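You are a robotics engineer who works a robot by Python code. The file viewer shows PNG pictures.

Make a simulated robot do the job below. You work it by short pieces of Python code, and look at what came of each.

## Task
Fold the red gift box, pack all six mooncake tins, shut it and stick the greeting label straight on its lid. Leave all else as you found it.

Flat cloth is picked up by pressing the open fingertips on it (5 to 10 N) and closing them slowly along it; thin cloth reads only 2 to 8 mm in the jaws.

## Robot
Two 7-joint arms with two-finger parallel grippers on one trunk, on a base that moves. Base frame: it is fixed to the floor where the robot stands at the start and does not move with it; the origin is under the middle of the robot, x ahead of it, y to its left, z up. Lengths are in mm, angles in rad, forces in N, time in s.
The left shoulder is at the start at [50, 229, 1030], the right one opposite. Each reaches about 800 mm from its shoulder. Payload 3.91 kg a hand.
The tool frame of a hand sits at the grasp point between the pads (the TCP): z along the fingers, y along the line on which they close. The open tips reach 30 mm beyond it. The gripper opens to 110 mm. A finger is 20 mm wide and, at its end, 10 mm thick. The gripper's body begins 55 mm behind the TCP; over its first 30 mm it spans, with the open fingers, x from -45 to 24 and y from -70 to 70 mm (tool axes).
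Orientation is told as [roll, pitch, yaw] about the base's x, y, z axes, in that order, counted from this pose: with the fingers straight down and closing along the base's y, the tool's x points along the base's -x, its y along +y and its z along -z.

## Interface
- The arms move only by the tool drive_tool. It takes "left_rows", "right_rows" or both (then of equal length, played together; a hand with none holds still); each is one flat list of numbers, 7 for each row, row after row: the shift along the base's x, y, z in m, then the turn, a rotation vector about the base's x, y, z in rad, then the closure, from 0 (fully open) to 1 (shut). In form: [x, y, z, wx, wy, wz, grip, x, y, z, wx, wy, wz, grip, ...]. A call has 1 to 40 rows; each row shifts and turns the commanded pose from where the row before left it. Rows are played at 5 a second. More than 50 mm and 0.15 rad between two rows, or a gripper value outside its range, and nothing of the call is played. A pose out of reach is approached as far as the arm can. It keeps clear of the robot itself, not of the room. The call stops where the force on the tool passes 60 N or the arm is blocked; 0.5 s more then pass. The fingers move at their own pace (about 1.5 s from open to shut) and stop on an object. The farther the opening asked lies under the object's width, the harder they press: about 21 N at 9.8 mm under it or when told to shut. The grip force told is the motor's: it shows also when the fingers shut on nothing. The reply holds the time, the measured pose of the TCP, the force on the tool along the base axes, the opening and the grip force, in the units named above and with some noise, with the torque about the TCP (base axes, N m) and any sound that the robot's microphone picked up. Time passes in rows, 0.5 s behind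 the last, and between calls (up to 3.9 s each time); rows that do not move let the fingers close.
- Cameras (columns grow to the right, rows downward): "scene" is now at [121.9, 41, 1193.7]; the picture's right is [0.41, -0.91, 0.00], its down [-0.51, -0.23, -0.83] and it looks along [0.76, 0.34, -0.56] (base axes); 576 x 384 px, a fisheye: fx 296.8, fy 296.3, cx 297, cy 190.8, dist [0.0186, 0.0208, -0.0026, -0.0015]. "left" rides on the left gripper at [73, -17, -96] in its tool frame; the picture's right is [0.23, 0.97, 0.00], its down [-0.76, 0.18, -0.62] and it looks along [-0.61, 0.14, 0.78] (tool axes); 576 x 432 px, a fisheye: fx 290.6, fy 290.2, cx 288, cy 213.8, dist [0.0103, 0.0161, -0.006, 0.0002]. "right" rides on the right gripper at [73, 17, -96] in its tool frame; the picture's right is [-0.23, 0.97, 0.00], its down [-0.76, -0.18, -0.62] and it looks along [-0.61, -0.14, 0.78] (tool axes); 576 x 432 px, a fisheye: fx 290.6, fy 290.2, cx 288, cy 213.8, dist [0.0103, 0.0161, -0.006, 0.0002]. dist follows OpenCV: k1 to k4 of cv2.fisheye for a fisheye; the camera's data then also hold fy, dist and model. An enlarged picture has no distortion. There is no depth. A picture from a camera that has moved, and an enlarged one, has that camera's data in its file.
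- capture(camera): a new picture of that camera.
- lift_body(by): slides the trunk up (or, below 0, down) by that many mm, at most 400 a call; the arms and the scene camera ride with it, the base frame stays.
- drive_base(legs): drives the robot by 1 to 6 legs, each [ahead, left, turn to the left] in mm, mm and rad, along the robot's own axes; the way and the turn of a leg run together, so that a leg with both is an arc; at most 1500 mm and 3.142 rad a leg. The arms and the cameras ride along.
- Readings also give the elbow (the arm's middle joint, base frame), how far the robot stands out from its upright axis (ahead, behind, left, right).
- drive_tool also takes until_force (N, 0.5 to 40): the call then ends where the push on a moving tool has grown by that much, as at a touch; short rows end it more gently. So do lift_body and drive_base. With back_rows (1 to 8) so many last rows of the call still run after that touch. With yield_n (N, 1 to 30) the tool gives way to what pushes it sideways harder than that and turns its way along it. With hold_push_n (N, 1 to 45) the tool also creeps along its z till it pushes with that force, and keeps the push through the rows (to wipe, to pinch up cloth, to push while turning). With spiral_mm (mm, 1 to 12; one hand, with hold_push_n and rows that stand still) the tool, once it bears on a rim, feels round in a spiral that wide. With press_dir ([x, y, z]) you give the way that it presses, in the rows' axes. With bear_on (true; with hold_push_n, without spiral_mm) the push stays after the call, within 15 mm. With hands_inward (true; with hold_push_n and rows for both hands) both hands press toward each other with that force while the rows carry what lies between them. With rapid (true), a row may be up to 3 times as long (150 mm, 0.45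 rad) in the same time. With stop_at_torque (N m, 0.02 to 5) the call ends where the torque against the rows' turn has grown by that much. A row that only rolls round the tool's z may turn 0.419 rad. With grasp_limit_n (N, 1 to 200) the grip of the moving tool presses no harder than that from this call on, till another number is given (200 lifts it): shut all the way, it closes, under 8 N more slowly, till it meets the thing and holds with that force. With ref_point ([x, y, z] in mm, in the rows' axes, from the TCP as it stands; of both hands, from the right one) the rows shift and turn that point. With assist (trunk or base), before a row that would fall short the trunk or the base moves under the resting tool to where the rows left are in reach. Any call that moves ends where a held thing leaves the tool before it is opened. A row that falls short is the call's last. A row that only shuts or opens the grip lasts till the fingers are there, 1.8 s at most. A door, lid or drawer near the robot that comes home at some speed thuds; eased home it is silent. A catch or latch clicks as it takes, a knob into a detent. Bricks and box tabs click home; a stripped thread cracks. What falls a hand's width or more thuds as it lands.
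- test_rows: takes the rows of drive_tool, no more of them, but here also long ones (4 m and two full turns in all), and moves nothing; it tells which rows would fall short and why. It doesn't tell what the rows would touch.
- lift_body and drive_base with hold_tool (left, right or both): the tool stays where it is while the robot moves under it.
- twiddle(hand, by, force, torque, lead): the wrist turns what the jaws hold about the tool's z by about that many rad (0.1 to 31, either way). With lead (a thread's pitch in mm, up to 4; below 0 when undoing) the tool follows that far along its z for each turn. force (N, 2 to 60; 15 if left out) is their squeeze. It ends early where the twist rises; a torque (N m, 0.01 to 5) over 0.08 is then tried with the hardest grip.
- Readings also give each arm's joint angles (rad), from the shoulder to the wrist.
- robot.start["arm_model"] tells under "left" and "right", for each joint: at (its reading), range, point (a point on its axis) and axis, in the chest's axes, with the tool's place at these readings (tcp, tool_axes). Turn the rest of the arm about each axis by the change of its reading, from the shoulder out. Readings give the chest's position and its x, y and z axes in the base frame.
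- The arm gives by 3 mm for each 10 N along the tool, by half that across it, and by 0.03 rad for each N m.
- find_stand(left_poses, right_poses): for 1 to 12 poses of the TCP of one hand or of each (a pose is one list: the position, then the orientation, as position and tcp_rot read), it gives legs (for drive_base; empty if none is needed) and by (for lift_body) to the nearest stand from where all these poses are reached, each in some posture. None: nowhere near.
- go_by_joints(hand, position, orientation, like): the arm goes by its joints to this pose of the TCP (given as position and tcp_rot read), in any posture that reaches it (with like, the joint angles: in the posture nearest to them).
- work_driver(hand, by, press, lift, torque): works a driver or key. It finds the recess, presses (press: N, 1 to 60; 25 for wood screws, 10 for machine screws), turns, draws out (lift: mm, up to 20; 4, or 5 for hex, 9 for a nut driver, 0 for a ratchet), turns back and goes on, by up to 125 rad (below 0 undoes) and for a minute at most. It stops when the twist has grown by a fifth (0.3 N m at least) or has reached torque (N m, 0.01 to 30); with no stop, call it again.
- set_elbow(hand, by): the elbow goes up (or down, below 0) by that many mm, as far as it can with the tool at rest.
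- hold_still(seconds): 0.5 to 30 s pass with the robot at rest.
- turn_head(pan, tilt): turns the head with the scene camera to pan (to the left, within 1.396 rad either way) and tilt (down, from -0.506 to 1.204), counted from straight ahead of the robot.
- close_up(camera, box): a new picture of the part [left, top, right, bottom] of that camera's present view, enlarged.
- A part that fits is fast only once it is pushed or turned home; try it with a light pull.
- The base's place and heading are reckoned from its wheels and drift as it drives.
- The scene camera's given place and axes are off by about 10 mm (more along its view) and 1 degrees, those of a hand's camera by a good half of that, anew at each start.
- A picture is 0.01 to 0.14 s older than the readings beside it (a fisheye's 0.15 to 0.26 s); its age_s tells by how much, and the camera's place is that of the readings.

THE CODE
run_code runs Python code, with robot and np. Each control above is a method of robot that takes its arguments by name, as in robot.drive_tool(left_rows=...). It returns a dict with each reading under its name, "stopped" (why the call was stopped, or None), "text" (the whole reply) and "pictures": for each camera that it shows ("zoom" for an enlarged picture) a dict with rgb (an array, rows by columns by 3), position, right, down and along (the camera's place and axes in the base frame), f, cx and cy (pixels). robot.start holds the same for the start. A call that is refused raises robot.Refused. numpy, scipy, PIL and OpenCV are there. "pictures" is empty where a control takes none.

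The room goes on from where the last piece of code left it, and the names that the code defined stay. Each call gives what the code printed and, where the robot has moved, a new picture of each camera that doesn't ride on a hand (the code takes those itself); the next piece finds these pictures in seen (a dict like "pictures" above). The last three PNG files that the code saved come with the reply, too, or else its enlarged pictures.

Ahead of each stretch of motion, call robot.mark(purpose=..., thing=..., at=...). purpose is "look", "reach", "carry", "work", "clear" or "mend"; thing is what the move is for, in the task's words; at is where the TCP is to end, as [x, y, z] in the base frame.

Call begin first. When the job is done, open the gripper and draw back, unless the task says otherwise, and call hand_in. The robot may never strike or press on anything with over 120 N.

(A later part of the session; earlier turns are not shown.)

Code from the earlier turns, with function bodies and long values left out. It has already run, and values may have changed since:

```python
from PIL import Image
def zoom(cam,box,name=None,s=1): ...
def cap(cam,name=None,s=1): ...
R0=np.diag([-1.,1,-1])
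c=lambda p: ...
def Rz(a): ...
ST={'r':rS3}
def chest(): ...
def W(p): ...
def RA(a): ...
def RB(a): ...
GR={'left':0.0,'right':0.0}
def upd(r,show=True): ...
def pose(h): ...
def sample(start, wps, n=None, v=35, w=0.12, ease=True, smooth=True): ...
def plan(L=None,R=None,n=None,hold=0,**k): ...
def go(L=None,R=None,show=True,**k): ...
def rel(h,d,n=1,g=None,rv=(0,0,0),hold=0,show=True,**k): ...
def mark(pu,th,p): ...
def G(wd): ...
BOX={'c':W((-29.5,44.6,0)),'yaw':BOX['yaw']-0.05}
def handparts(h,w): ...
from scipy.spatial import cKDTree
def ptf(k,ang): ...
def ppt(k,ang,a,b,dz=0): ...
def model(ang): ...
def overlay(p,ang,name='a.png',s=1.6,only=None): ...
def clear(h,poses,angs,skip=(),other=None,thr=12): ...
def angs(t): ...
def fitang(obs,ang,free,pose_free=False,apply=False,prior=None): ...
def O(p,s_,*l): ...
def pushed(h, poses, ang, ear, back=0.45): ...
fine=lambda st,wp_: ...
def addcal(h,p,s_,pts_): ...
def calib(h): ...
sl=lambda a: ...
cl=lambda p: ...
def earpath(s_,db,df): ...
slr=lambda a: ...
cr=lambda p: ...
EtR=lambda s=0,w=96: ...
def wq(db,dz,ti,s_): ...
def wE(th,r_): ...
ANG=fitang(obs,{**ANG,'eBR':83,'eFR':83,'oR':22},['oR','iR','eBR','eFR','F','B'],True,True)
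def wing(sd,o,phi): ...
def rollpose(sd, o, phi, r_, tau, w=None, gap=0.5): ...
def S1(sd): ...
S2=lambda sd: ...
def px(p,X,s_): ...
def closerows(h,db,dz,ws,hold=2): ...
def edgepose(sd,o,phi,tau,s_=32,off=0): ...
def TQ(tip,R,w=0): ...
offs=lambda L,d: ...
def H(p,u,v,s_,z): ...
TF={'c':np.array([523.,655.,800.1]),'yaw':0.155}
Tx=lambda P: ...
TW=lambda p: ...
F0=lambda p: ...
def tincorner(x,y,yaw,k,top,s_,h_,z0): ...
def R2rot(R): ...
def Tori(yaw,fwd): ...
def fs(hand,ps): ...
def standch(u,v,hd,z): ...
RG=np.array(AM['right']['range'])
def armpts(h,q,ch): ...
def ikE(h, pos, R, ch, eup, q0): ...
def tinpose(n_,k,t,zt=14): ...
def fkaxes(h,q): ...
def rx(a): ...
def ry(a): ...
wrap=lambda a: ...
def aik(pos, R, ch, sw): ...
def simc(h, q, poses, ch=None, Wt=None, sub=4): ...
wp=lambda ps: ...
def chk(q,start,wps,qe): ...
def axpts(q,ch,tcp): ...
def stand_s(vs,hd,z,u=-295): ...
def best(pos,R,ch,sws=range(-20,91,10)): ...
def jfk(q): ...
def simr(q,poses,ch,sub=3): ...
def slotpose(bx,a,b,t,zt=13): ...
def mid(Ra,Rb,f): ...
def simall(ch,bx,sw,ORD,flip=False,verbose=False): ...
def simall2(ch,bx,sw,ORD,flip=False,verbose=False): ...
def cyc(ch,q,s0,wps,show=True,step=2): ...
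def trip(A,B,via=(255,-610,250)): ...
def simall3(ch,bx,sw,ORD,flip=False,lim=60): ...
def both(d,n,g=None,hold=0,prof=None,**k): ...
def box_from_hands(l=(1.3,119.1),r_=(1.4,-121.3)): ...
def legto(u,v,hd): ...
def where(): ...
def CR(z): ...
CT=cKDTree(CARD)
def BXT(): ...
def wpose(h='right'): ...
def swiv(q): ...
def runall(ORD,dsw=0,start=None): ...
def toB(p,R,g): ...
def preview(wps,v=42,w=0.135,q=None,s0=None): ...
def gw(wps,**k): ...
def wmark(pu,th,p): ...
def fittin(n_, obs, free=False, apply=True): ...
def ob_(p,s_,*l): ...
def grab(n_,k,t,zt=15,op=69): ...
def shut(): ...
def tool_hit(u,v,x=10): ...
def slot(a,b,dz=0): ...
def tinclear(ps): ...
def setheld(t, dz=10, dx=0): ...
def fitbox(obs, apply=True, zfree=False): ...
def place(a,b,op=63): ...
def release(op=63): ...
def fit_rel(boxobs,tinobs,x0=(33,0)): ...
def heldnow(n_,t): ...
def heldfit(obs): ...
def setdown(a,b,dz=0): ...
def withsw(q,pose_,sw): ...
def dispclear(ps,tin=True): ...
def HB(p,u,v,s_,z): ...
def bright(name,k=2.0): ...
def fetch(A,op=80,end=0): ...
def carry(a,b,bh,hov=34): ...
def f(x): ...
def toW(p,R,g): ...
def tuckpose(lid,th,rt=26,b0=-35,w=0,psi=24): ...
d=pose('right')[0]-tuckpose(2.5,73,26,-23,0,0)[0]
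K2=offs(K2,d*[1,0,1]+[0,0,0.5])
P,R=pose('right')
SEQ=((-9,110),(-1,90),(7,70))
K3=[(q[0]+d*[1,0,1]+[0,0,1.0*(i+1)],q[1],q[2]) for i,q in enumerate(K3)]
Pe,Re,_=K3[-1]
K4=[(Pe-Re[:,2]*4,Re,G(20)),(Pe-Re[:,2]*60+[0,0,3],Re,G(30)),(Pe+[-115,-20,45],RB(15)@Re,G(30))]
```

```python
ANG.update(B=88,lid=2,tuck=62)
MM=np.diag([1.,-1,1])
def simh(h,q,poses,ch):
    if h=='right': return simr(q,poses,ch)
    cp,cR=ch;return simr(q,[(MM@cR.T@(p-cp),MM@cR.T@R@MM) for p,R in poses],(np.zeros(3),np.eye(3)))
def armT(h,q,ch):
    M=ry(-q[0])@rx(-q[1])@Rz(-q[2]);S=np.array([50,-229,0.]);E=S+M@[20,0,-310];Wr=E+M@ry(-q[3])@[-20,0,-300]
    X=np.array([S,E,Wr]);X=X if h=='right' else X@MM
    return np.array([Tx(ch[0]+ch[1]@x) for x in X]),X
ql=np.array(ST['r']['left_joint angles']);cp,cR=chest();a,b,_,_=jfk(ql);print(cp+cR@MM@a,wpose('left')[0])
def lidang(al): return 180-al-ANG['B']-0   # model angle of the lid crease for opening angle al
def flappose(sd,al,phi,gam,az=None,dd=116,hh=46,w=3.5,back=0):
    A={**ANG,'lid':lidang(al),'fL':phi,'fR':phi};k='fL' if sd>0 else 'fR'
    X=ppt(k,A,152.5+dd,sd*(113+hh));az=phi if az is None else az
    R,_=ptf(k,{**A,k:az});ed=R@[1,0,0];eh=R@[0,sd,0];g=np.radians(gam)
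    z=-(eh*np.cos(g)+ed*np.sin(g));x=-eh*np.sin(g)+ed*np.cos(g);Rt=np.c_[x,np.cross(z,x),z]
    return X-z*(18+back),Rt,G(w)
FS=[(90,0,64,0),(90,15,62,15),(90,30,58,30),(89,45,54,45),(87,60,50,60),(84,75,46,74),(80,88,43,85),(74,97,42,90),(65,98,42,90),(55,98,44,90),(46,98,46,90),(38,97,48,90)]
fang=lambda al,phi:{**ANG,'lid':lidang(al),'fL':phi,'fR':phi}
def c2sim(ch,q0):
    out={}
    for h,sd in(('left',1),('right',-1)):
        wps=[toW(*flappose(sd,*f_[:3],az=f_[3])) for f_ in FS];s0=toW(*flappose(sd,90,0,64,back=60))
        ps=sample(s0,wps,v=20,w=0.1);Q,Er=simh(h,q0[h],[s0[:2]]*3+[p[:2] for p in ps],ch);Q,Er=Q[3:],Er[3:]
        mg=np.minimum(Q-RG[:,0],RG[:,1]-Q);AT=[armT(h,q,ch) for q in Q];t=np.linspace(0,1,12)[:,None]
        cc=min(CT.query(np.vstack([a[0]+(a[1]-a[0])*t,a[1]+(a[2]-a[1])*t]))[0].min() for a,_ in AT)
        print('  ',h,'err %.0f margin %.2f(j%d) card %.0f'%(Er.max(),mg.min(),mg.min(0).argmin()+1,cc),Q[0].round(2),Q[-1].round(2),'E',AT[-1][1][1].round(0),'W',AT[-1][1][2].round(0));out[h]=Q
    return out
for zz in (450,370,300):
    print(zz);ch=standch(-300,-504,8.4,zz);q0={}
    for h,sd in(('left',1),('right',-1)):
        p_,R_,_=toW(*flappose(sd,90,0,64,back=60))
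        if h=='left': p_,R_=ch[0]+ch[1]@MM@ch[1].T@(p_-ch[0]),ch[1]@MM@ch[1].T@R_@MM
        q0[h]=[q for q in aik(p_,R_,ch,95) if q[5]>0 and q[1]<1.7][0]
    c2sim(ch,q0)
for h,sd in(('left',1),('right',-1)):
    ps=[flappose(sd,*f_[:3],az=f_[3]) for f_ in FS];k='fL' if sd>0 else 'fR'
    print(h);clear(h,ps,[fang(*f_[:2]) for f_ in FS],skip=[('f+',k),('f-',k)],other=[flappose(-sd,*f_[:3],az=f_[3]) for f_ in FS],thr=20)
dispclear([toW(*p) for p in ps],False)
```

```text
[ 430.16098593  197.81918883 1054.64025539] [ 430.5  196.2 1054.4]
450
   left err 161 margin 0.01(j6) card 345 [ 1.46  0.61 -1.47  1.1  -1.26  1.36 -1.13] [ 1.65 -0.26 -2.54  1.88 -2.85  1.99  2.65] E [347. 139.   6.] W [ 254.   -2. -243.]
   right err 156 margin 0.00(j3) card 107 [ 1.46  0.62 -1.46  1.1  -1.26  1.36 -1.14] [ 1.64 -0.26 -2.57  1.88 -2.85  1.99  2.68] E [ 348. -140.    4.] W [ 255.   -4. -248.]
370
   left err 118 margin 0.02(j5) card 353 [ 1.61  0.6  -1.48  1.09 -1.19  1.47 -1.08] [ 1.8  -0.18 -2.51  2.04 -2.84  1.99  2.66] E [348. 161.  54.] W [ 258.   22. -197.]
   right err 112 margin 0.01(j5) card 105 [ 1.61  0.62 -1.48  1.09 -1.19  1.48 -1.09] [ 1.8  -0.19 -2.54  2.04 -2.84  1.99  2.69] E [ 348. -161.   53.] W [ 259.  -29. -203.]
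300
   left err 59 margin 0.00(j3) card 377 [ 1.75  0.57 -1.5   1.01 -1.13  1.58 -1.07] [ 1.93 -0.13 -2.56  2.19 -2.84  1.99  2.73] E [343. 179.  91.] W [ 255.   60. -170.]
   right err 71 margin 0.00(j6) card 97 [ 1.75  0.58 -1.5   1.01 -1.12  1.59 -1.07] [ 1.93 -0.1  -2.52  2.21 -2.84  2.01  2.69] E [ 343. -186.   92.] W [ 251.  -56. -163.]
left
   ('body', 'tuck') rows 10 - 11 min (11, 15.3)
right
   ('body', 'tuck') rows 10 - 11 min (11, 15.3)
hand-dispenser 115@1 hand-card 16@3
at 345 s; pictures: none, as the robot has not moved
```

```python
def flappose(sd,al,phi,gam,az=None,dd=114,hh=48,w=3.5,back=0,up=0):
    A={**ANG,'lid':lidang(al),'fL':phi,'fR':phi};k='fL' if sd>0 else 'fR'
    X=ppt(k,A,152.5+dd,sd*(113+hh));az=phi if az is None else az
    R,_=ptf(k,{**A,k:az});ed=R@[1,0,0];eh=R@[0,sd,0];g=np.radians(gam)
    z=-(eh*np.cos(g)+ed*np.sin(g));x=-eh*np.sin(g)+ed*np.cos(g);Rt=np.c_[x,np.cross(z,x),z]
    return X-z*(18+back)+[0,0,up],Rt,G(w)
FS=[(90,0,66,0),(90,15,66,15),(89,30,66,30),(88,45,65,45),(87,60,60,60),(86,75,54,75),(85,88,50,87),(84,100,47,95)]
def pushpose(sd,al,phi,dd=108,hh=36,tilt=30,fwd=8,gap=0,yaw=0):
    A=fang(al,phi);k='fL' if sd>0 else 'fR';X=ppt(k,A,152.5+dd,sd*(113+hh),-1.4-gap);nin=ptf(k,A)[0][:,2]
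    R=Rz(np.radians(sd*yaw))@RA(-sd*tilt)@RB(-fwd)@Rz(np.radians(90*sd))@R0
    cw=np.array([[x,y,30] for x in(-9,9) for y in(-9,9)])@R.T;d=cw@nin;wt=np.exp((d-d.max())/1.5);q=(wt[:,None]*cw).sum(0)/wt.sum();q=q+nin*(d.max()-q@nin)
    return X-q,R,1.0
PS2=[(86,47),(84,62),(81,78),(76,92),(68,98),(58,99),(48,98),(40,96),(34,94)]
def stage1(sd): return [flappose(sd,*f_[:3],az=f_[3]) for f_ in FS]
def between(sd): return [flappose(sd,84,92,48,az=88,w=22,back=14),flappose(sd,85,80,52,az=72,w=20,back=48),flappose(sd,86,40,60,az=35,w=0,back=50,hh=56),pushpose(sd,86,47,gap=22,dd=125,hh=46),pushpose(sd,86,47,gap=8)]
def stage2(sd): return [pushpose(sd,*x) for x in PS2]
def bothsim(ch,q0,s0,wpf,v=22,w=0.11):
    out={}
    for h,sd in(('left',1),('right',-1)):
        ps=sample(toW(*s0(sd)),[toW(*x) for x in wpf(sd)],v=v,w=w);Q,Er=simh(h,q0[h],[p[:2] for p in ps],ch)
        mg=np.minimum(Q-RG[:,0],RG[:,1]-Q);AT=[armT(h,q,ch) for q in Q];t=np.linspace(0,1,12)[:,None]
        cc=min(CT.query(np.vstack([a[0]+(a[1]-a[0])*t,a[1]+(a[2]-a[1])*t]))[0].min() for a,_ in AT)
        print('  ',h,len(ps),'err %.0f margin %.2f(j%d) card %.0f'%(Er.max(),mg.min(),mg.min(0).argmin()+1,cc),Q[-1].round(2),'E',AT[-1][1][1].round(0),'W',AT[-1][1][2].round(0),end=' ');out[h]=Q[-1]
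        if h=='right': dispclear(ps,False)
        else: print()
    return out
for zz in (450,380):
    print(zz);ch=standch(-300,-504,8.4,zz);q0={}
    for h,sd in(('left',1),('right',-1)):
        p_,R_,_=toW(*flappose(sd,90,0,66,back=60))
        if h=='left': p_,R_=ch[0]+ch[1]@MM@ch[1].T@(p_-ch[0]),ch[1]@MM@ch[1].T@R_@MM
        q0[h]=[q for q in aik(p_,R_,ch,100) if q[5]>0 and q[1]<1.7][0]
    q1=bothsim(ch,q0,lambda sd:flappose(sd,90,0,66,back=60),stage1)
    q2=bothsim(ch,q1,lambda sd:stage1(sd)[-1],between)
    q3=bothsim(ch,q2,lambda sd:between(sd)[-1],stage2)
sd=-1
clear('right',stage1(sd),[fang(*f_[:2]) for f_ in FS],skip=[('f+','fR'),('f-','fR')],other=stage1(1),thr=25);print()
clear('right',sample(between(sd)[1],between(sd)[2:],v=15),fang(86,47),thr=15);print()
clear('right',stage2(sd),[fang(*x) for x in PS2],other=stage2(1),thr=20)
```

```text
450
   left 20 err 1 margin 0.02(j5) card 407 [ 1.1   0.57 -1.48  1.95 -2.85  1.47  1.5 ] E [ 293.  379. -121.] W [ 372.   89. -131.] 
   right 20 err 1 margin 0.01(j5) card 115 [ 1.1   0.59 -1.47  1.96 -2.85  1.47  1.5 ] E [ 290. -384. -121.] W [ 372.  -95. -131.] hand-dispenser 113@4 hand-card 33@10
   left 18 err 1 margin 0.04(j5) card 419 [ 1.32  0.73 -1.44  1.38 -1.38  1.08 -1.  ] E [287. 421. -59.] W [539. 259. -84.] 
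   right 18 err 1 margin 0.04(j5) card 102 [ 1.31  0.74 -1.43  1.38 -1.38  1.09 -1.01] E [ 284. -424.  -59.] W [ 538. -265.  -84.] hand-dispenser 123@17 hand-card 11@9
   left 8 err 0 margin 0.79(j4) card 520 [ 1.17  0.83 -1.55  1.71 -1.62  0.85 -0.74] E [256. 445. -86.] W [ 449.  226. -161.] 
   right 8 err 0 margin 0.79(j4) card 90 [ 1.17  0.85 -1.55  1.72 -1.61  0.85 -0.76] E [ 253. -448.  -86.] W [ 448. -232. -161.] hand-dispenser 129@0 hand-card 33@0
380
   left 20 err 1 margin 0.24(j5) card 407 [ 1.36  0.59 -1.55  2.03 -2.62  1.53  1.55] E [313. 384. -55.] W [372.  89. -61.] 
   right 20 err 1 margin 0.24(j5) card 106 [ 1.36  0.61 -1.55  2.04 -2.62  1.52  1.55] E [ 310. -389.  -55.] W [372. -95. -61.] hand-dispenser 113@4 hand-card 33@10
   left 18 err 1 margin 0.26(j5) card 419 [ 1.45  0.75 -1.43  1.41 -1.33  1.19 -0.94] E [289. 426. -26.] W [539. 259. -14.] 
   right 18 err 1 margin 0.26(j5) card 99 [ 1.45  0.76 -1.43  1.42 -1.33  1.19 -0.95] E [ 286. -429.  -26.] W [ 538. -265.  -14.] hand-dispenser 123@17 hand-card 11@9
   left 8 err 0 margin 0.70(j4) card 520 [ 1.32  0.88 -1.53  1.81 -1.54  0.96 -0.68] E [257. 454. -53.] W [449. 226. -91.] 
   right 8 err 0 margin 0.70(j4) card 90 [ 1.32  0.89 -1.53  1.81 -1.54  0.96 -0.69] E [ 253. -458.  -52.] W [ 448. -232.  -91.] hand-dispenser 129@0 hand-card 33@0
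   ('body', 'tuck') rows 3 - 7 min (7, 12.3)

   ('f-', 'fR') rows 11 - 12 min (12, 6.7)
   ('f+', 'fR') rows 12 - 12 min (12, 14.1)

   ('f+', 'fR') rows 0 - 8 min (4, -0.4)
   ('f-', 'fR') rows 0 - 8 min (7, -0.5)
   ('f+', 'lid') rows 2 - 8 min (8, 13.8)
   ('f-', 'lid') rows 7 - 8 min (8, 18.7)
   ('f+', 'oR') rows 8 - 8 min (8, 19.6)
   ('f+', 'sR') rows 8 - 8 min (8, 19.6)
   ('f-', 'oR') rows 8 - 8 min (8, 18.3)
   ('f-', 'sR') rows 8 - 8 min (8, 18.3)
at 345 s; pictures: none, as the robot has not moved
```

```python
p=cap('scene','a.png',2)
```

```text
at 345 s; pictures: a.png
```

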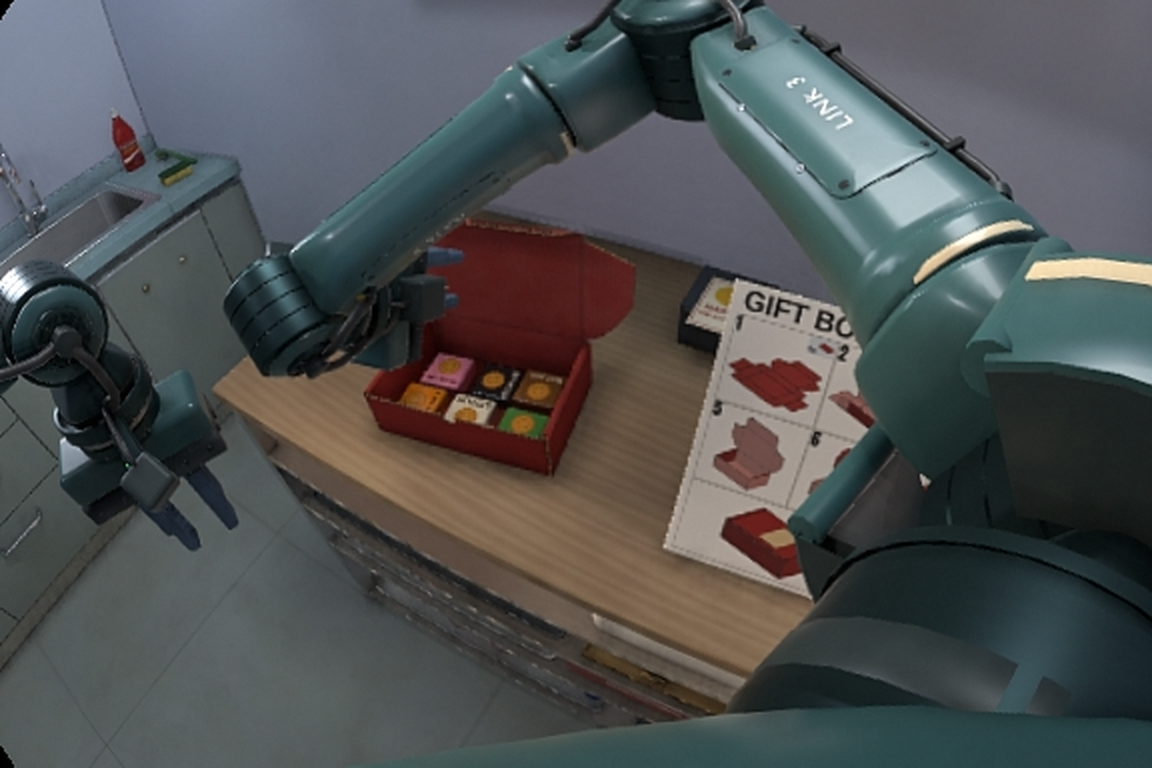

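```python
ch0=chest();chF=standch(-300,-504,8.4,451);chL=standch(-300,-504,8.4,380)
hov=lambda sd:flappose(sd,90,0,66,back=60,w=25)
def ride(p,chA,chB):
    M=chB[1]@chA[1].T;return chB[0]+M@(p[0]-chA[0]),M@p[1],p[2]
trav={h:ride(toW(*hov(sd)),chL,ch0) for h,sd in(('left',1),('right',-1))}
q1={}
for h in trav:
    ps=sample((*wpose(h),GR[h]),[trav[h]],v=39,w=0.13);Q,Er=simh(h,ST['r'][h+'_joint angles'],[p[:2] for p in ps],ch0);q1[h]=Q[-1]
    mg=np.minimum(Q-RG[:,0],RG[:,1]-Q)
    print(h,len(ps),Er.max().round(1),mg.min().round(2),Q[-1].round(2),Tx(trav[h][0]).round(0),armT(h,Q[-1],ch0)[1].round(0))
    clear(h,[toB(*p) for p in ps],ANG,thr=40)
# drive
l=legto(-300,-504,8.4);print(l)
x,y,hd=ST['r']['robot x, y, heading'];chs=[];P=np.array([x,y,ch0[0][2]])
for i in range(20):
    P=P+Rz(hd+l[2]/40)@np.array([l[0],l[1],0])/20;hd+=l[2]/20;chs.append((P.copy(),Rz(hd)))
for h in trav:
    ps=[ride(trav[h],ch0,c_) for c_ in chs];clear(h,[toB(*p) for p in ps],ANG,thr=45)
    if h=='right': dispclear(ps,False)
q2=bothsim(chL,q1,hov,lambda sd:[flappose(sd,90,0,66,w=25)]+stage1(sd))
q3=bothsim(chL,q2,lambda sd:stage1(sd)[-1],between)
q4=bothsim(chL,q3,lambda sd:between(sd)[-1],stage2)
for x in between(-1)+stage2(-1): print(x[0].round(0),x[1][:,2].round(2),x[1][:,0].round(2),end=' ');dispclear([toW(*x)],False)
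```

```text
left 14 0.1 0.55 [ 1.89  0.57 -2.02  1.1  -0.81  1.3  -1.2 ] [-251. -254.  331.] [[ 50. 229.   0.]
 [310. 380.  78.]
 [588. 267.  53.]]
   clear
right 14 0.7 0.15 [ 1.69  0.62 -1.61  1.1  -1.13  1.45 -1.1 ] [ 105. -403.  331.] [[  50. -229.    0.]
 [ 312. -393.   30.]
 [ 587. -273.   53.]]
   clear
[233.88782983198135, 303.4096579904163, -1.0263923428324764]
   clear
   ('f+', 'tuck') rows 5 - 10 min (7, 36.8)
   ('f-', 'tuck') rows 7 - 13 min (10, 36.8)
hand-dispenser 226@19 hand-card 102@19
   left 20 err 1 margin 0.02(j3) card 407 [ 2.04  0.35 -2.31  2.03 -2.35  1.11  2.09] E [320. 322. 123.] W [372.  89. -61.] 
   right 20 err 1 margin 0.35(j5) card 114 [ 1.61  0.58 -1.82  2.04 -2.52  1.41  1.73] E [ 319. -384.    5.] W [372. -95. -61.] hand-dispenser 112@4 hand-card 33@10
   left 18 err 1 margin 0.00(j3) card 419 [ 1.86  0.69 -2.07  1.41 -0.88  0.91 -1.1 ] E [292. 414.  61.] W [539. 259. -14.] 
   right 18 err 1 margin 0.33(j4) card 102 [ 1.63  0.76 -1.71  1.42 -1.15  1.06 -0.99] E [ 287. -429.   12.] W [ 538. -265.  -14.] hand-dispenser 123@17 hand-card 11@9
   left 8 err 0 margin 0.30(j3) card 520 [ 1.87  0.74 -2.27  1.81 -1.12  0.56 -0.82] E [282. 428.  57.] W [449. 226. -91.] 
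   right 8 err 0 margin 0.70(j4) card 90 [ 1.56  0.87 -1.85  1.81 -1.4   0.8  -0.71] E [ 264. -454.   -8.] W [ 448. -232.  -91.] hand-dispenser 129@0 hand-card 33@0
[  -1. -112.  204.] [ 0.74  0.02 -0.67] [0.67 0.03 0.74] hand-dispenser 178@0 hand-card 107@0
[ -18. -134.  232.] [ 0.65  0.19 -0.73] [0.69 0.24 0.68] hand-dispenser 195@0 hand-card 82@0
[  15. -184.  243.] [ 0.35  0.41 -0.84] [0.46 0.71 0.53] hand-dispenser 164@0 hand-card 19@0
[  60. -185.  220.] [ 0.14  0.5  -0.86] [-0.    0.87  0.5 ] hand-dispenser 131@0 hand-card 21@0
[  59. -168.  203.] [ 0.14  0.5  -0.86] [-0.    0.87  0.5 ] hand-dispenser 123@0 hand-card 28@0
[  54. -162.  203.] [ 0.14  0.5  -0.86] [-0.    0.87  0.5 ] hand-dispenser 128@0 hand-card 33@0
[  45. -154.  201.] [ 0.14  0.5  -0.86] [-0.    0.87  0.5 ] hand-dispenser 134@0 hand-card 35@0
[  35. -145.  198.] [ 0.14  0.5  -0.86] [-0.    0.87  0.5 ] hand-dispenser 141@0 hand-card 40@0
[  19. -136.  192.] [ 0.14  0.5  -0.86] [-0.    0.87  0.5 ] hand-dispenser 150@0 hand-card 44@0
[   1. -132.  182.] [ 0.14  0.5  -0.86] [-0.    0.87  0.5 ] hand-dispenser 157@0 hand-card 47@0
[ -13. -132.  168.] [ 0.14  0.5  -0.86] [-0.    0.87  0.5 ] hand-dispenser 160@0 hand-card 47@0
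[ -23. -132.  152.] [ 0.14  0.5  -0.86] [-0.    0.87  0.5 ] hand-dispenser 156@0 hand-card 46@0
[ -28. -133.  137.] [ 0.14  0.5  -0.86] [-0.    0.87  0.5 ] hand-dispenser 150@0 hand-card 43@0
[ -31. -135.  126.] [ 0.14  0.5  -0.86] [-0.    0.87  0.5 ] hand-dispenser 145@0 hand-card 39@0
at 345 s; pictures: none, as the robot has not moved
```

```python
def between(sd): return [flappose(sd,84,92,48,az=88,w=22,back=14),flappose(sd,85,80,56,az=72,w=20,back=52),flappose(sd,86,45,72,az=35,w=0,back=58,hh=56),pushpose(sd,86,47,gap=22,dd=138,hh=42,tilt=22),pushpose(sd,86,47,gap=8,tilt=28)]
q3=bothsim(chL,q2,lambda sd:stage1(sd)[-1],between)
for x in between(-1): print(x[0].round(0),x[1][:,2].round(2),x[1][:,0].round(2),end=' ');dispclear([toW(*x)],False)
ps=sample(stage1(-1)[-1],between(-1),v=22,w=0.11)
for i,p in enumerate(ps):
    o=[]
    for ph in(40,50,60,75,90):
        M=model(fang(85,ph));X=np.vstack(list(handparts('right',110*(1-p[2])).values()))@p[1].T+p[0]
        o.append(cKDTree(M['fR']).query(X)[0].min()-1.4)
    print(i,(p[0]+p[1][:,2]*30).round(0),np.round(o),'lid %.0f tuck %.0f'%tuple(cKDTree(M[k]).query(X)[0].min()-1.4 for k in('lid','tuck')),end=' ');dispclear([toW(*p)],False)
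psL=sample(stage1(1)[-1],between(1),v=22,w=0.11);clear('right',ps,fang(85,50),other=psL,thr=0)
ps=sample(hov(-1),[flappose(-1,90,0,66,w=25)]+stage1(-1),v=22,w=0.11);psL=sample(hov(1),[flappose(1,90,0,66,w=25)]+stage1(1),v=22,w=0.11);clear('right',ps,fang(85,50),other=psL,thr=-5)
```

```text
left 19 err 1 margin 0.04(j3) card 420 [ 1.86  0.68 -2.07  1.42 -0.92  0.92 -1.07] E [294. 411.  63.] W [539. 252. -10.] 
   right 19 err 1 margin 0.36(j5) card 106 [ 1.6   0.76 -1.65  1.42 -1.22  1.11 -0.95] E [ 289. -427.    5.] W [ 538. -258.  -10.] hand-dispenser 124@18 hand-card 33@18
[  -1. -112.  204.] [ 0.74  0.02 -0.67] [0.67 0.03 0.74] hand-dispenser 178@0 hand-card 107@0
[ -17. -133.  238.] [ 0.6   0.17 -0.78] [0.74 0.26 0.63] hand-dispenser 199@0 hand-card 86@0
[  16. -172.  256.] [ 0.24  0.25 -0.94] [0.52 0.78 0.35] hand-dispenser 177@0 hand-card 48@0
[  62. -179.  236.] [ 0.14  0.37 -0.92] [-0.    0.93  0.37] hand-dispenser 146@0 hand-card 45@0
[  59. -167.  204.] [ 0.14  0.46 -0.87] [-0.    0.88  0.47] hand-dispenser 124@0 hand-card 33@0
0 [  27. -108.  179.] [22. 15.  9. -1. -1.] lid 37 tuck 23 hand-dispenser 174@0 hand-card 112@0
1 [  18. -113.  187.] [20. 12.  4. -0.  9.] lid 45 tuck 32 hand-dispenser 180@0 hand-card 105@0
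2 [  10. -119.  199.] [21. 13.  5. -0.  3.] lid 52 tuck 29 hand-dispenser 189@0 hand-card 98@0
3 [   3. -124.  210.] [27. 20. 14. 13. 14.] lid 58 tuck 27 hand-dispenser 197@0 hand-card 92@0
4 [   1. -130.  216.] [30. 24. 20. 21. 22.] lid 61 tuck 27 hand-dispenser 199@0 hand-card 83@0
5 [   1. -136.  220.] [31. 25. 23. 24. 26.] lid 61 tuck 28 hand-dispenser 198@0 hand-card 73@0
6 [   3. -142.  223.] [31. 27. 26. 27. 31.] lid 61 tuck 30 hand-dispenser 195@0 hand-card 61@0
7 [   7. -148.  225.] [30. 28. 28. 30. 35.] lid 61 tuck 33 hand-dispenser 192@0 hand-card 50@0
8 [  11. -154.  227.] [30. 29. 30. 33. 39.] lid 60 tuck 36 hand-dispenser 188@0 hand-card 40@0
9 [  16. -159.  228.] [30. 30. 31. 35. 42.] lid 59 tuck 39 hand-dispenser 183@0 hand-card 38@0
10 [  21. -163.  229.] [30. 30. 31. 36. 45.] lid 58 tuck 43 hand-dispenser 179@0 hand-card 44@0
11 [  27. -165.  228.] [28. 29. 31. 37. 45.] lid 55 tuck 45 hand-dispenser 174@0 hand-card 51@0
12 [  37. -166.  227.] [25. 26. 30. 37. 44.] lid 51 tuck 46 hand-dispenser 168@0 hand-card 56@0
13 [  48. -167.  224.] [21. 24. 29. 36. 43.] lid 47 tuck 47 hand-dispenser 161@0 hand-card 58@0
14 [  58. -168.  220.] [19. 24. 30. 37. 42.] lid 45 tuck 48 hand-dispenser 155@0 hand-card 57@0
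15 [  65. -168.  214.] [19. 25. 31. 38. 43.] lid 44 tuck 50 hand-dispenser 149@0 hand-card 51@0
16 [  67. -167.  208.] [17. 24. 30. 38. 43.] lid 44 tuck 52 hand-dispenser 144@0 hand-card 44@0
17 [  65. -159.  189.] [ 9. 16. 22. 29. 35.] lid 36 tuck 52 hand-dispenser 131@0 hand-card 37@0
18 [  64. -153.  178.] [ 4. 10. 16. 23. 29.] lid 30 tuck 53 hand-dispenser 124@0 hand-card 33@0
   clear
   clear
at 345 s; pictures: none, as the robot has not moved
```

```python
mark('reach','lid side flaps of the gift box',hov(-1)[0])
r=go(L=[toB(*trav['left'])],R=[toB(*trav['right'])],v=39,w=0.135,grasp_limit_n=200)
if not r['stopped']:
    r=upd(robot.drive_base(legs=[legto(-300,-504,8.4)]));where()
    r=upd(robot.turn_head(pan=0.0,tilt=0.72),False);print(r['chest position'])
```

```text
t 348.3 stopped: None
  left tcp [-419.8  242.5  331.1] tip [-409.3  236.1  303.7] z [ 0.35 -0.21 -0.91] F [-0.2 -0.2  0.8] w 26.1 gF 0.0 q [ 1.88  0.56 -2.    1.08 -0.82  1.3  -1.21] elb [-724.  101.  530.]
  right tcp [-88.1  43.9 332. ] tip [-98.5  50.2 304.5] z [-0.34  0.21 -0.92] F [-0.5  0.1 -0.1] w 25.3 gF 0.1 q [ 1.68  0.62 -1.59  1.09 -1.14  1.45 -1.11] elb [ -63. -291.  481.]
  > left joints allow a turn about the tool's z of: [1.92, -4.363]
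  > right joints allow a turn about the tool's z of: [4.363, -1.92]
  > stops so far: 1
t 351.7 stopped: None
  left tcp [ 75.6 222.2 331.1] tip [ 76.  210.  303.7] z [ 0.01 -0.41 -0.91] F [0.6 0.1 0.1] w 26.1 gF 0.1 q [ 1.88  0.56 -2.    1.09 -0.83  1.3  -1.2 ] elb [-207.  401.  530.]
  right tcp [  87.7 -165.   331.5] tip [  87.4 -152.8  304.1] z [-0.01  0.4  -0.91] F [-1.  -0.4 -0.5] w 25.3 gF 0.0 q [ 1.68  0.62 -1.59  1.09 -1.14  1.45 -1.11] elb [-183. -367.  479.]
  > stops so far: 1
robot [-304. -491.] 10.1 shoulder R [-216. -711.  454.] L [-297. -260.  454.]
[298.9, 122.0, 1253.6]
at 353 s; pictures: scene
```

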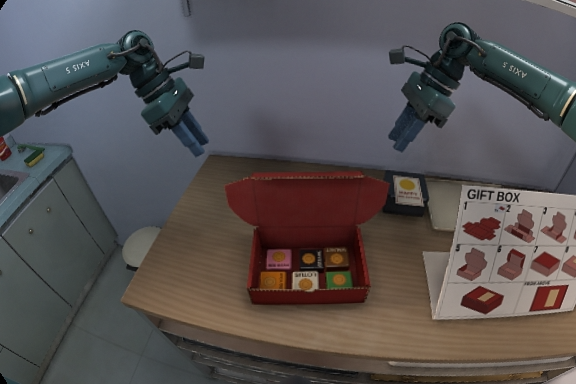

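```python
z1=zoom('scene',[210,160,400,320],'a.png',2)
overlay(c(z1),ANG,'b.png',2,only=['F','lid','tuck','fL','fR','oL','oR'])
pl=cap('left');pr=cap('right')
Image.fromarray(np.hstack([pl['rgb'],pr['rgb']])).save('c.png');print(z1['rgb'].shape)
```

```text
(576, 576, 3)
at 353 s; pictures: a.png, b.png, c.png
```

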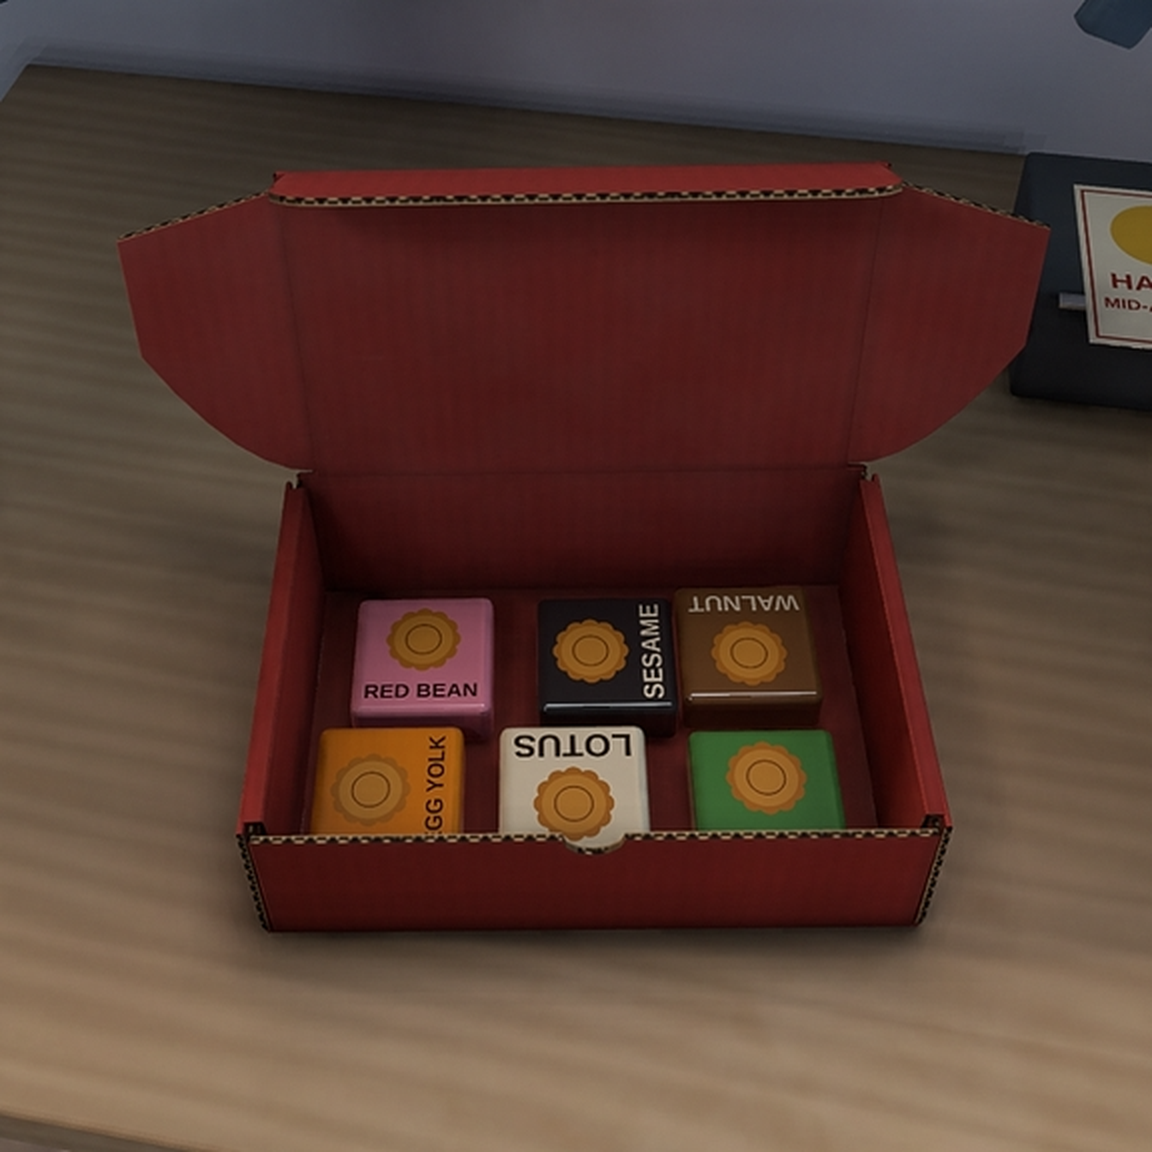

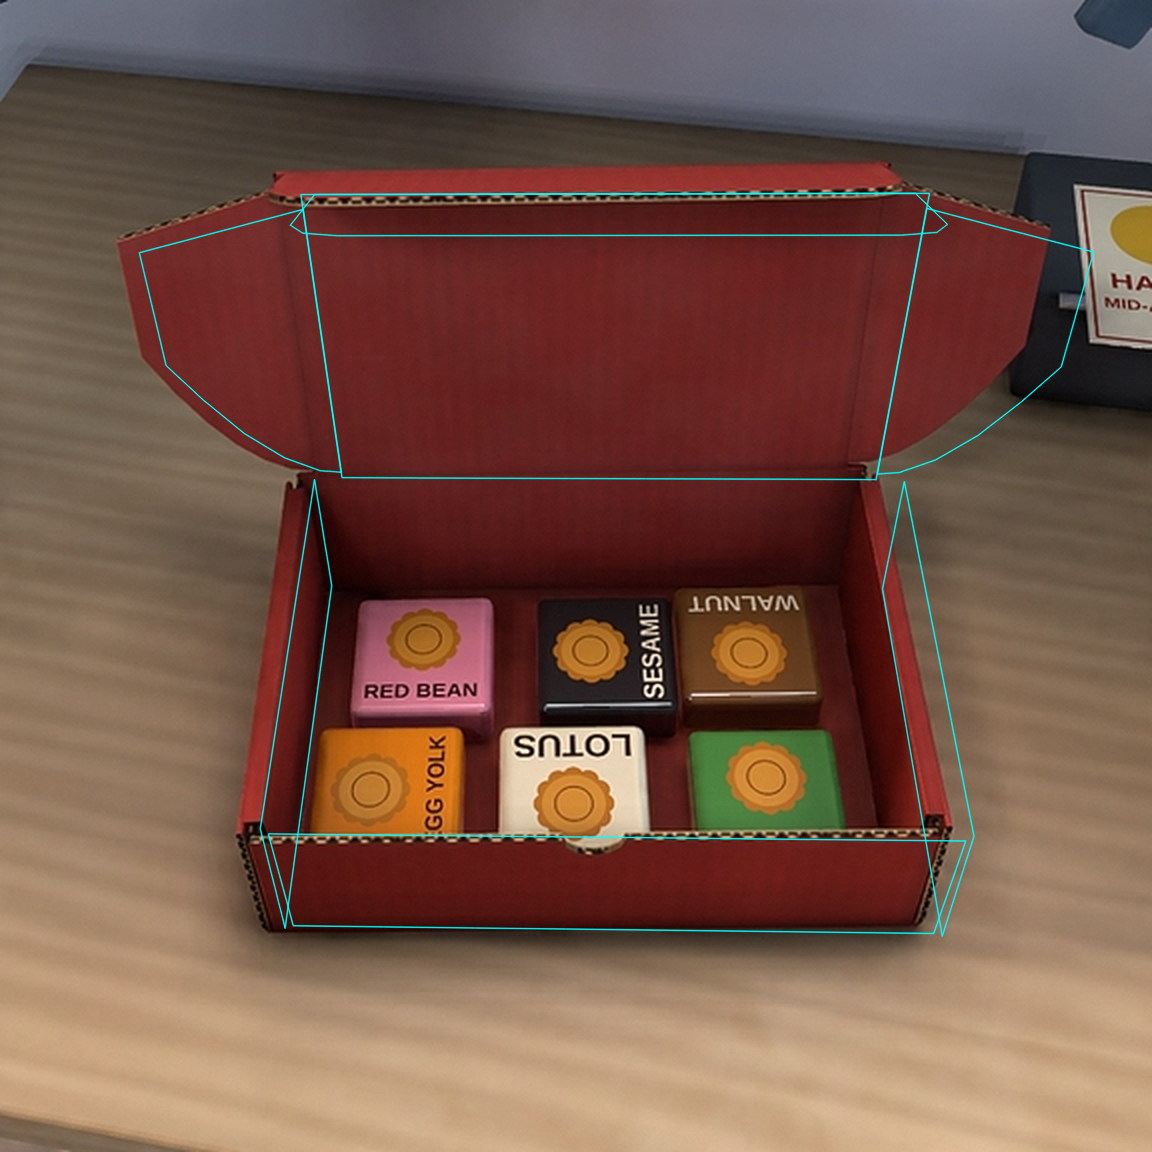

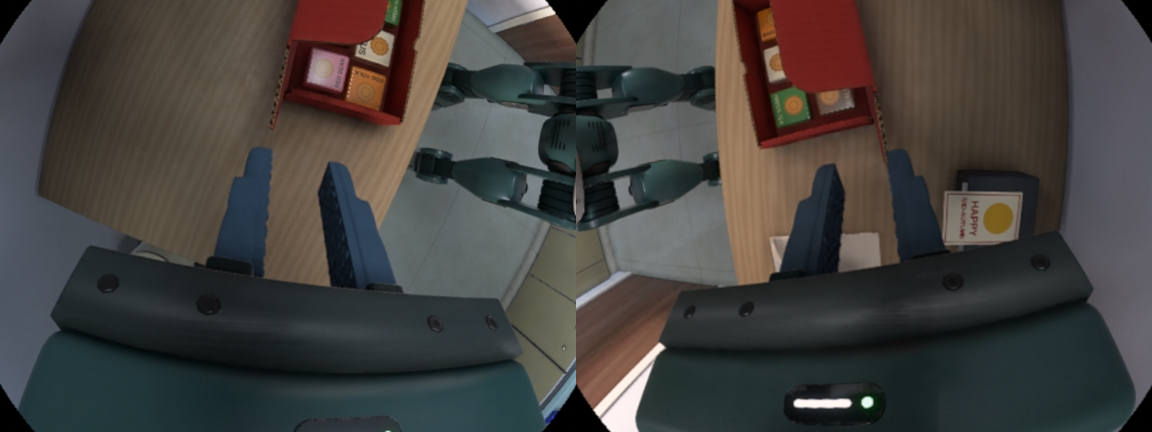

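```python
B0={'c':BOX['c'].copy(),'yaw':BOX['yaw']};TF0={'c':TF['c'].copy(),'yaw':TF['yaw']}
obs=O(z1,2,('F',-152.5,121.5,0,247,838),('F',-152.5,-121.5,0,941,829),('F',-80,121.5,-1.4,272,931),('F',-80,-121.5,-1.4,913,924),('lid',308,113,0,276,175),('lid',308,-113,0,890,165),('fL',280,177,0,119,240),('fR',280,-177,0,1048,228),('fL',220,177,1.4,142,356),('fR',220,-177,1.4,1026,346),('lid',152.5,113,1.4,312,472),('lid',152.5,-113,1.4,849,466),('tuck',376,0,0,590,197))
A=fitang(obs,ANG,['lid','tuck','fL','fR'],pose_free=True,apply=True)
zl=zoom('left',[230,0,450,200]);zr=zoom('right',[130,0,350,200])
overlay(cl(zl),A,'a.png',1.8,only=['F','B','lid','tuck','fL','oL']);overlay(cr(zr),A,'b.png',1.8,only=['F','B','lid','tuck','fR','oR'])
```

```text
{'lid': -2.2, 'tuck': 63.0, 'fL': -2.1, 'fR': -0.5, 'da': 2.4, 'db': 9.1, 'mrad': 22.8} [ 0. -4.  1. -2.  1. -2. -0. -1. -2.  1.  1.  1. -4. -4.  5. -4. -2.  2.
  1.  2.  4.  8. -0.  6. -3.  0.]
at 353 s; pictures: a.png, b.png
```

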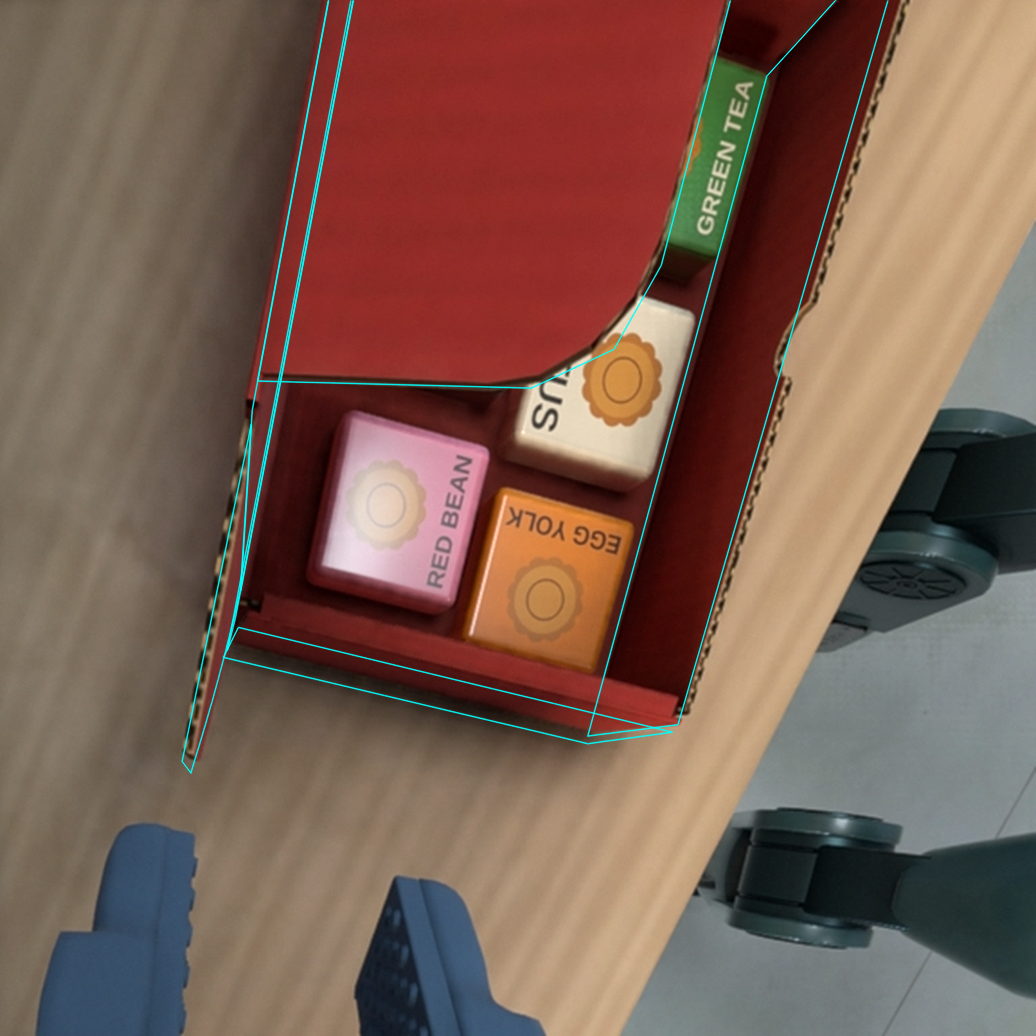

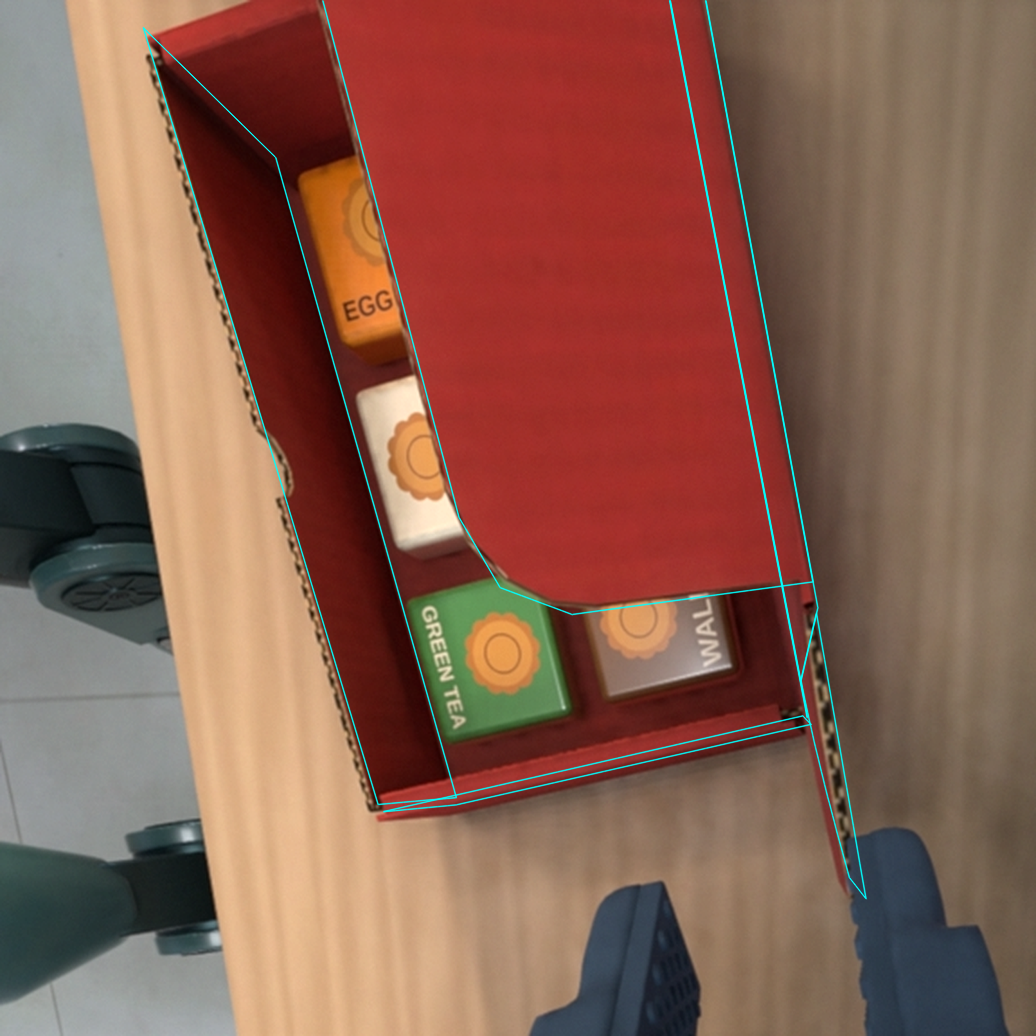

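```python
ZL=cl(zl);ZL['cam']='left';ZR=CR(zr)
obs2=obs+O(ZL,1.8,('fL',280,177,0,190,757),('F',-152.5,121.5,0,682,713),('lid',308,108,0,264,377))+O(ZR,1.8,('fR',280,-177,0,853,885),('F',-152.5,-121.5,0,372,808),('F',-152.5,121.5,0,152,55),('lid',308,-108,0,808,581))
A=fitang(obs2,ANG,['lid','tuck','fL','fR'],pose_free=True,apply=True)
dy=BOX['yaw']-B0['yaw'];TF['c']=BOX['c']+Rz(dy)@(TF0['c']-B0['c']);TF['yaw']=TF0['yaw']+dy
where();print(Tx(BOX['c']))
for k,sd in(('fL',1),('fR',-1)): print(ppt(k,A,152.5+114,sd*161).round(1),ppt(k,fang(90,0),152.5+114,sd*161).round(1))
for h in('left','right'): print(pose(h)[0].round(1),pose(h)[1][:,2].round(2))
print(hov(1)[0].round(1),hov(-1)[0].round(1))
```

```text
{'lid': -1.9, 'tuck': 62.3, 'fL': -2.8, 'fR': 1.6, 'da': -0.1, 'db': -1.0, 'mrad': 7.3} [  4.  -1.   5.  -5.   5.   1.   3.  -3.  -2.   4.   2.   1.  -4.  -2.
   7.  -2.  -1.   4.   2.   4.   4.  10.   0.   5.  -1.   0.  -2.   4.
  -1.   7.   2.   4.   5.  16.   9.  -0. -10. -21.   4.   2.]
robot [-306. -484.] 8.4 shoulder R [-224. -704.  453.] L [-291. -251.  453.]
[ 200.28583199 -433.23000392    0.        ]
[ 92.1 160.9 187.9] [ 82.  161.  188.4]
[  88.5 -161.   188.2] [  82.  -161.   188.4]
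[ 80.  212.1 330.3] [ 0.   -0.41 -0.91]
[  80.  -176.4  331.8] [ 0.    0.4  -0.91]
[ 82.  192.7 259.6] [  82.  -192.7  259.6]
at 353 s; pictures: none, as the robot has not moved
```

```python
ANG.update(lid=-1.9,tuck=62.3)
cp,cR=chest();chL=(cp-[0,0,70],cR)
q1={h:np.array(ST['r'][h+'_joint angles']) for h in('left','right')}
HN={1:'left',-1:'right'}
s0=lambda sd:(pose(HN[sd])[0]-[0,0,70],pose(HN[sd])[1],GR[HN[sd]])
AL0={1:94.5,-1:93}
appr=lambda sd:[flappose(sd,AL0[sd],0,66,w=30,back=34),flappose(sd,AL0[sd],0,66,w=30)]
FS=[(92,15,66,15),(90,30,66,30),(88,45,65,45),(87,60,60,60),(86,75,54,75),(85,88,50,87),(84,100,47,95)]
q2=bothsim(chL,q1,s0,lambda sd:appr(sd)+stage1(sd))
q3=bothsim(chL,q2,lambda sd:stage1(sd)[-1],between)
q4=bothsim(chL,q3,lambda sd:between(sd)[-1],stage2)
for sd in(1,-1): clear(HN[sd],sample(s0(sd),appr(sd),v=20),A)
```

```text
left 21 err 2 margin 0.01(j3) card 407 [ 2.05  0.26 -2.32  1.98 -2.32  1.09  2.13] E [325. 296. 127.] W [376.  70. -64.] 
   right 20 err 1 margin 0.32(j5) card 114 [ 1.57  0.65 -1.79  2.05 -2.54  1.38  1.68] E [ 308. -402.   -4.] W [ 375. -115.  -64.] hand-dispenser 110@4 hand-card 33@10
   left 19 err 1 margin 0.04(j3) card 420 [ 1.84  0.63 -2.06  1.4  -0.93  0.91 -1.03] E [303. 398.  61.] W [542. 232. -14.] 
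   right 19 err 1 margin 0.33(j5) card 106 [ 1.58  0.78 -1.63  1.39 -1.21  1.13 -1.01] E [ 284. -433.    1.] W [ 541. -278.  -14.] hand-dispenser 124@18 hand-card 33@18
   left 8 err 0 margin 0.33(j3) card 520 [ 1.83  0.69 -2.24  1.78 -1.16  0.55 -0.76] E [294. 414.  53.] W [452. 206. -94.] 
   right 8 err 0 margin 0.72(j4) card 90 [ 1.47  0.92 -1.74  1.79 -1.41  0.86 -0.78] E [ 251. -465.  -24.] W [ 452. -252.  -94.] hand-dispenser 129@0 hand-card 33@0
   ('f-', 'fL') rows 4 - 4 min (4, 11.8)
   clear
at 353 s; pictures: none, as the robot has not moved
```

```python
mark('reach','lid side flaps of the gift box',appr(-1)[-1][0])
r=upd(robot.lift_body(by=-70));print(r['chest position'])
r=go(L=appr(1)[:1],R=appr(-1)[:1],v=20,w=0.1)
zl=zoom('left',[180,40,420,280]);zr=zoom('right',[160,40,400,280])
overlay(cl(zl),A,'a.png',1.5,only=['F','lid','tuck','fL']);overlay(cr(zr),A,'b.png',1.5,only=['F','lid','tuck','fR'])
```

```text
t 354.6 stopped: None
  left tcp [ 79.1 211.9 261.6] tip [ 79.2 199.7 234.2] z [ 0.   -0.41 -0.91] F [ 0.2 -0.2  0. ] w 26.1 gF 0.0 q [ 1.87  0.56 -2.    1.09 -0.83  1.3  -1.19] elb [-202.  403.  461.]
  right tcp [  80.4 -175.5  262.7] tip [  80.5 -163.4  235.3] z [ 0.    0.4  -0.91] F [0.4 0.4 0.6] w 25.3 gF 0.0 q [ 1.67  0.62 -1.58  1.09 -1.15  1.46 -1.11] elb [-196. -369.  412.]
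  > stops so far: 1
[299.7, 121.2, 1186.0]
t 355.9 stopped: None
  left tcp [ 97.5 181.8 234.1] tip [ 95.4 169.6 206.8] z [-0.07 -0.41 -0.91] F [-0.2 -0.   0.6] w 30.2 gF 0.1 q [ 1.77  0.41 -1.98  0.87 -0.79  1.37 -1.22] elb [-172.  354.  435.]
  right tcp [  91.1 -181.6  234.1] tip [  89.6 -169.5  206.7] z [-0.05  0.4  -0.91] F [0.3 0.1 0.3] w 30.3 gF 0.1 q [ 1.62  0.56 -1.59  0.94 -1.14  1.49 -1.19] elb [-187. -354.  397.]
  > left joints allow a turn about the tool's z of: [1.745, -4.363]
  > right joints allow a turn about the tool's z of: [4.363, -1.745]
  > stops so far: 1
at 356 s; pictures: scene, a.png, b.png
```

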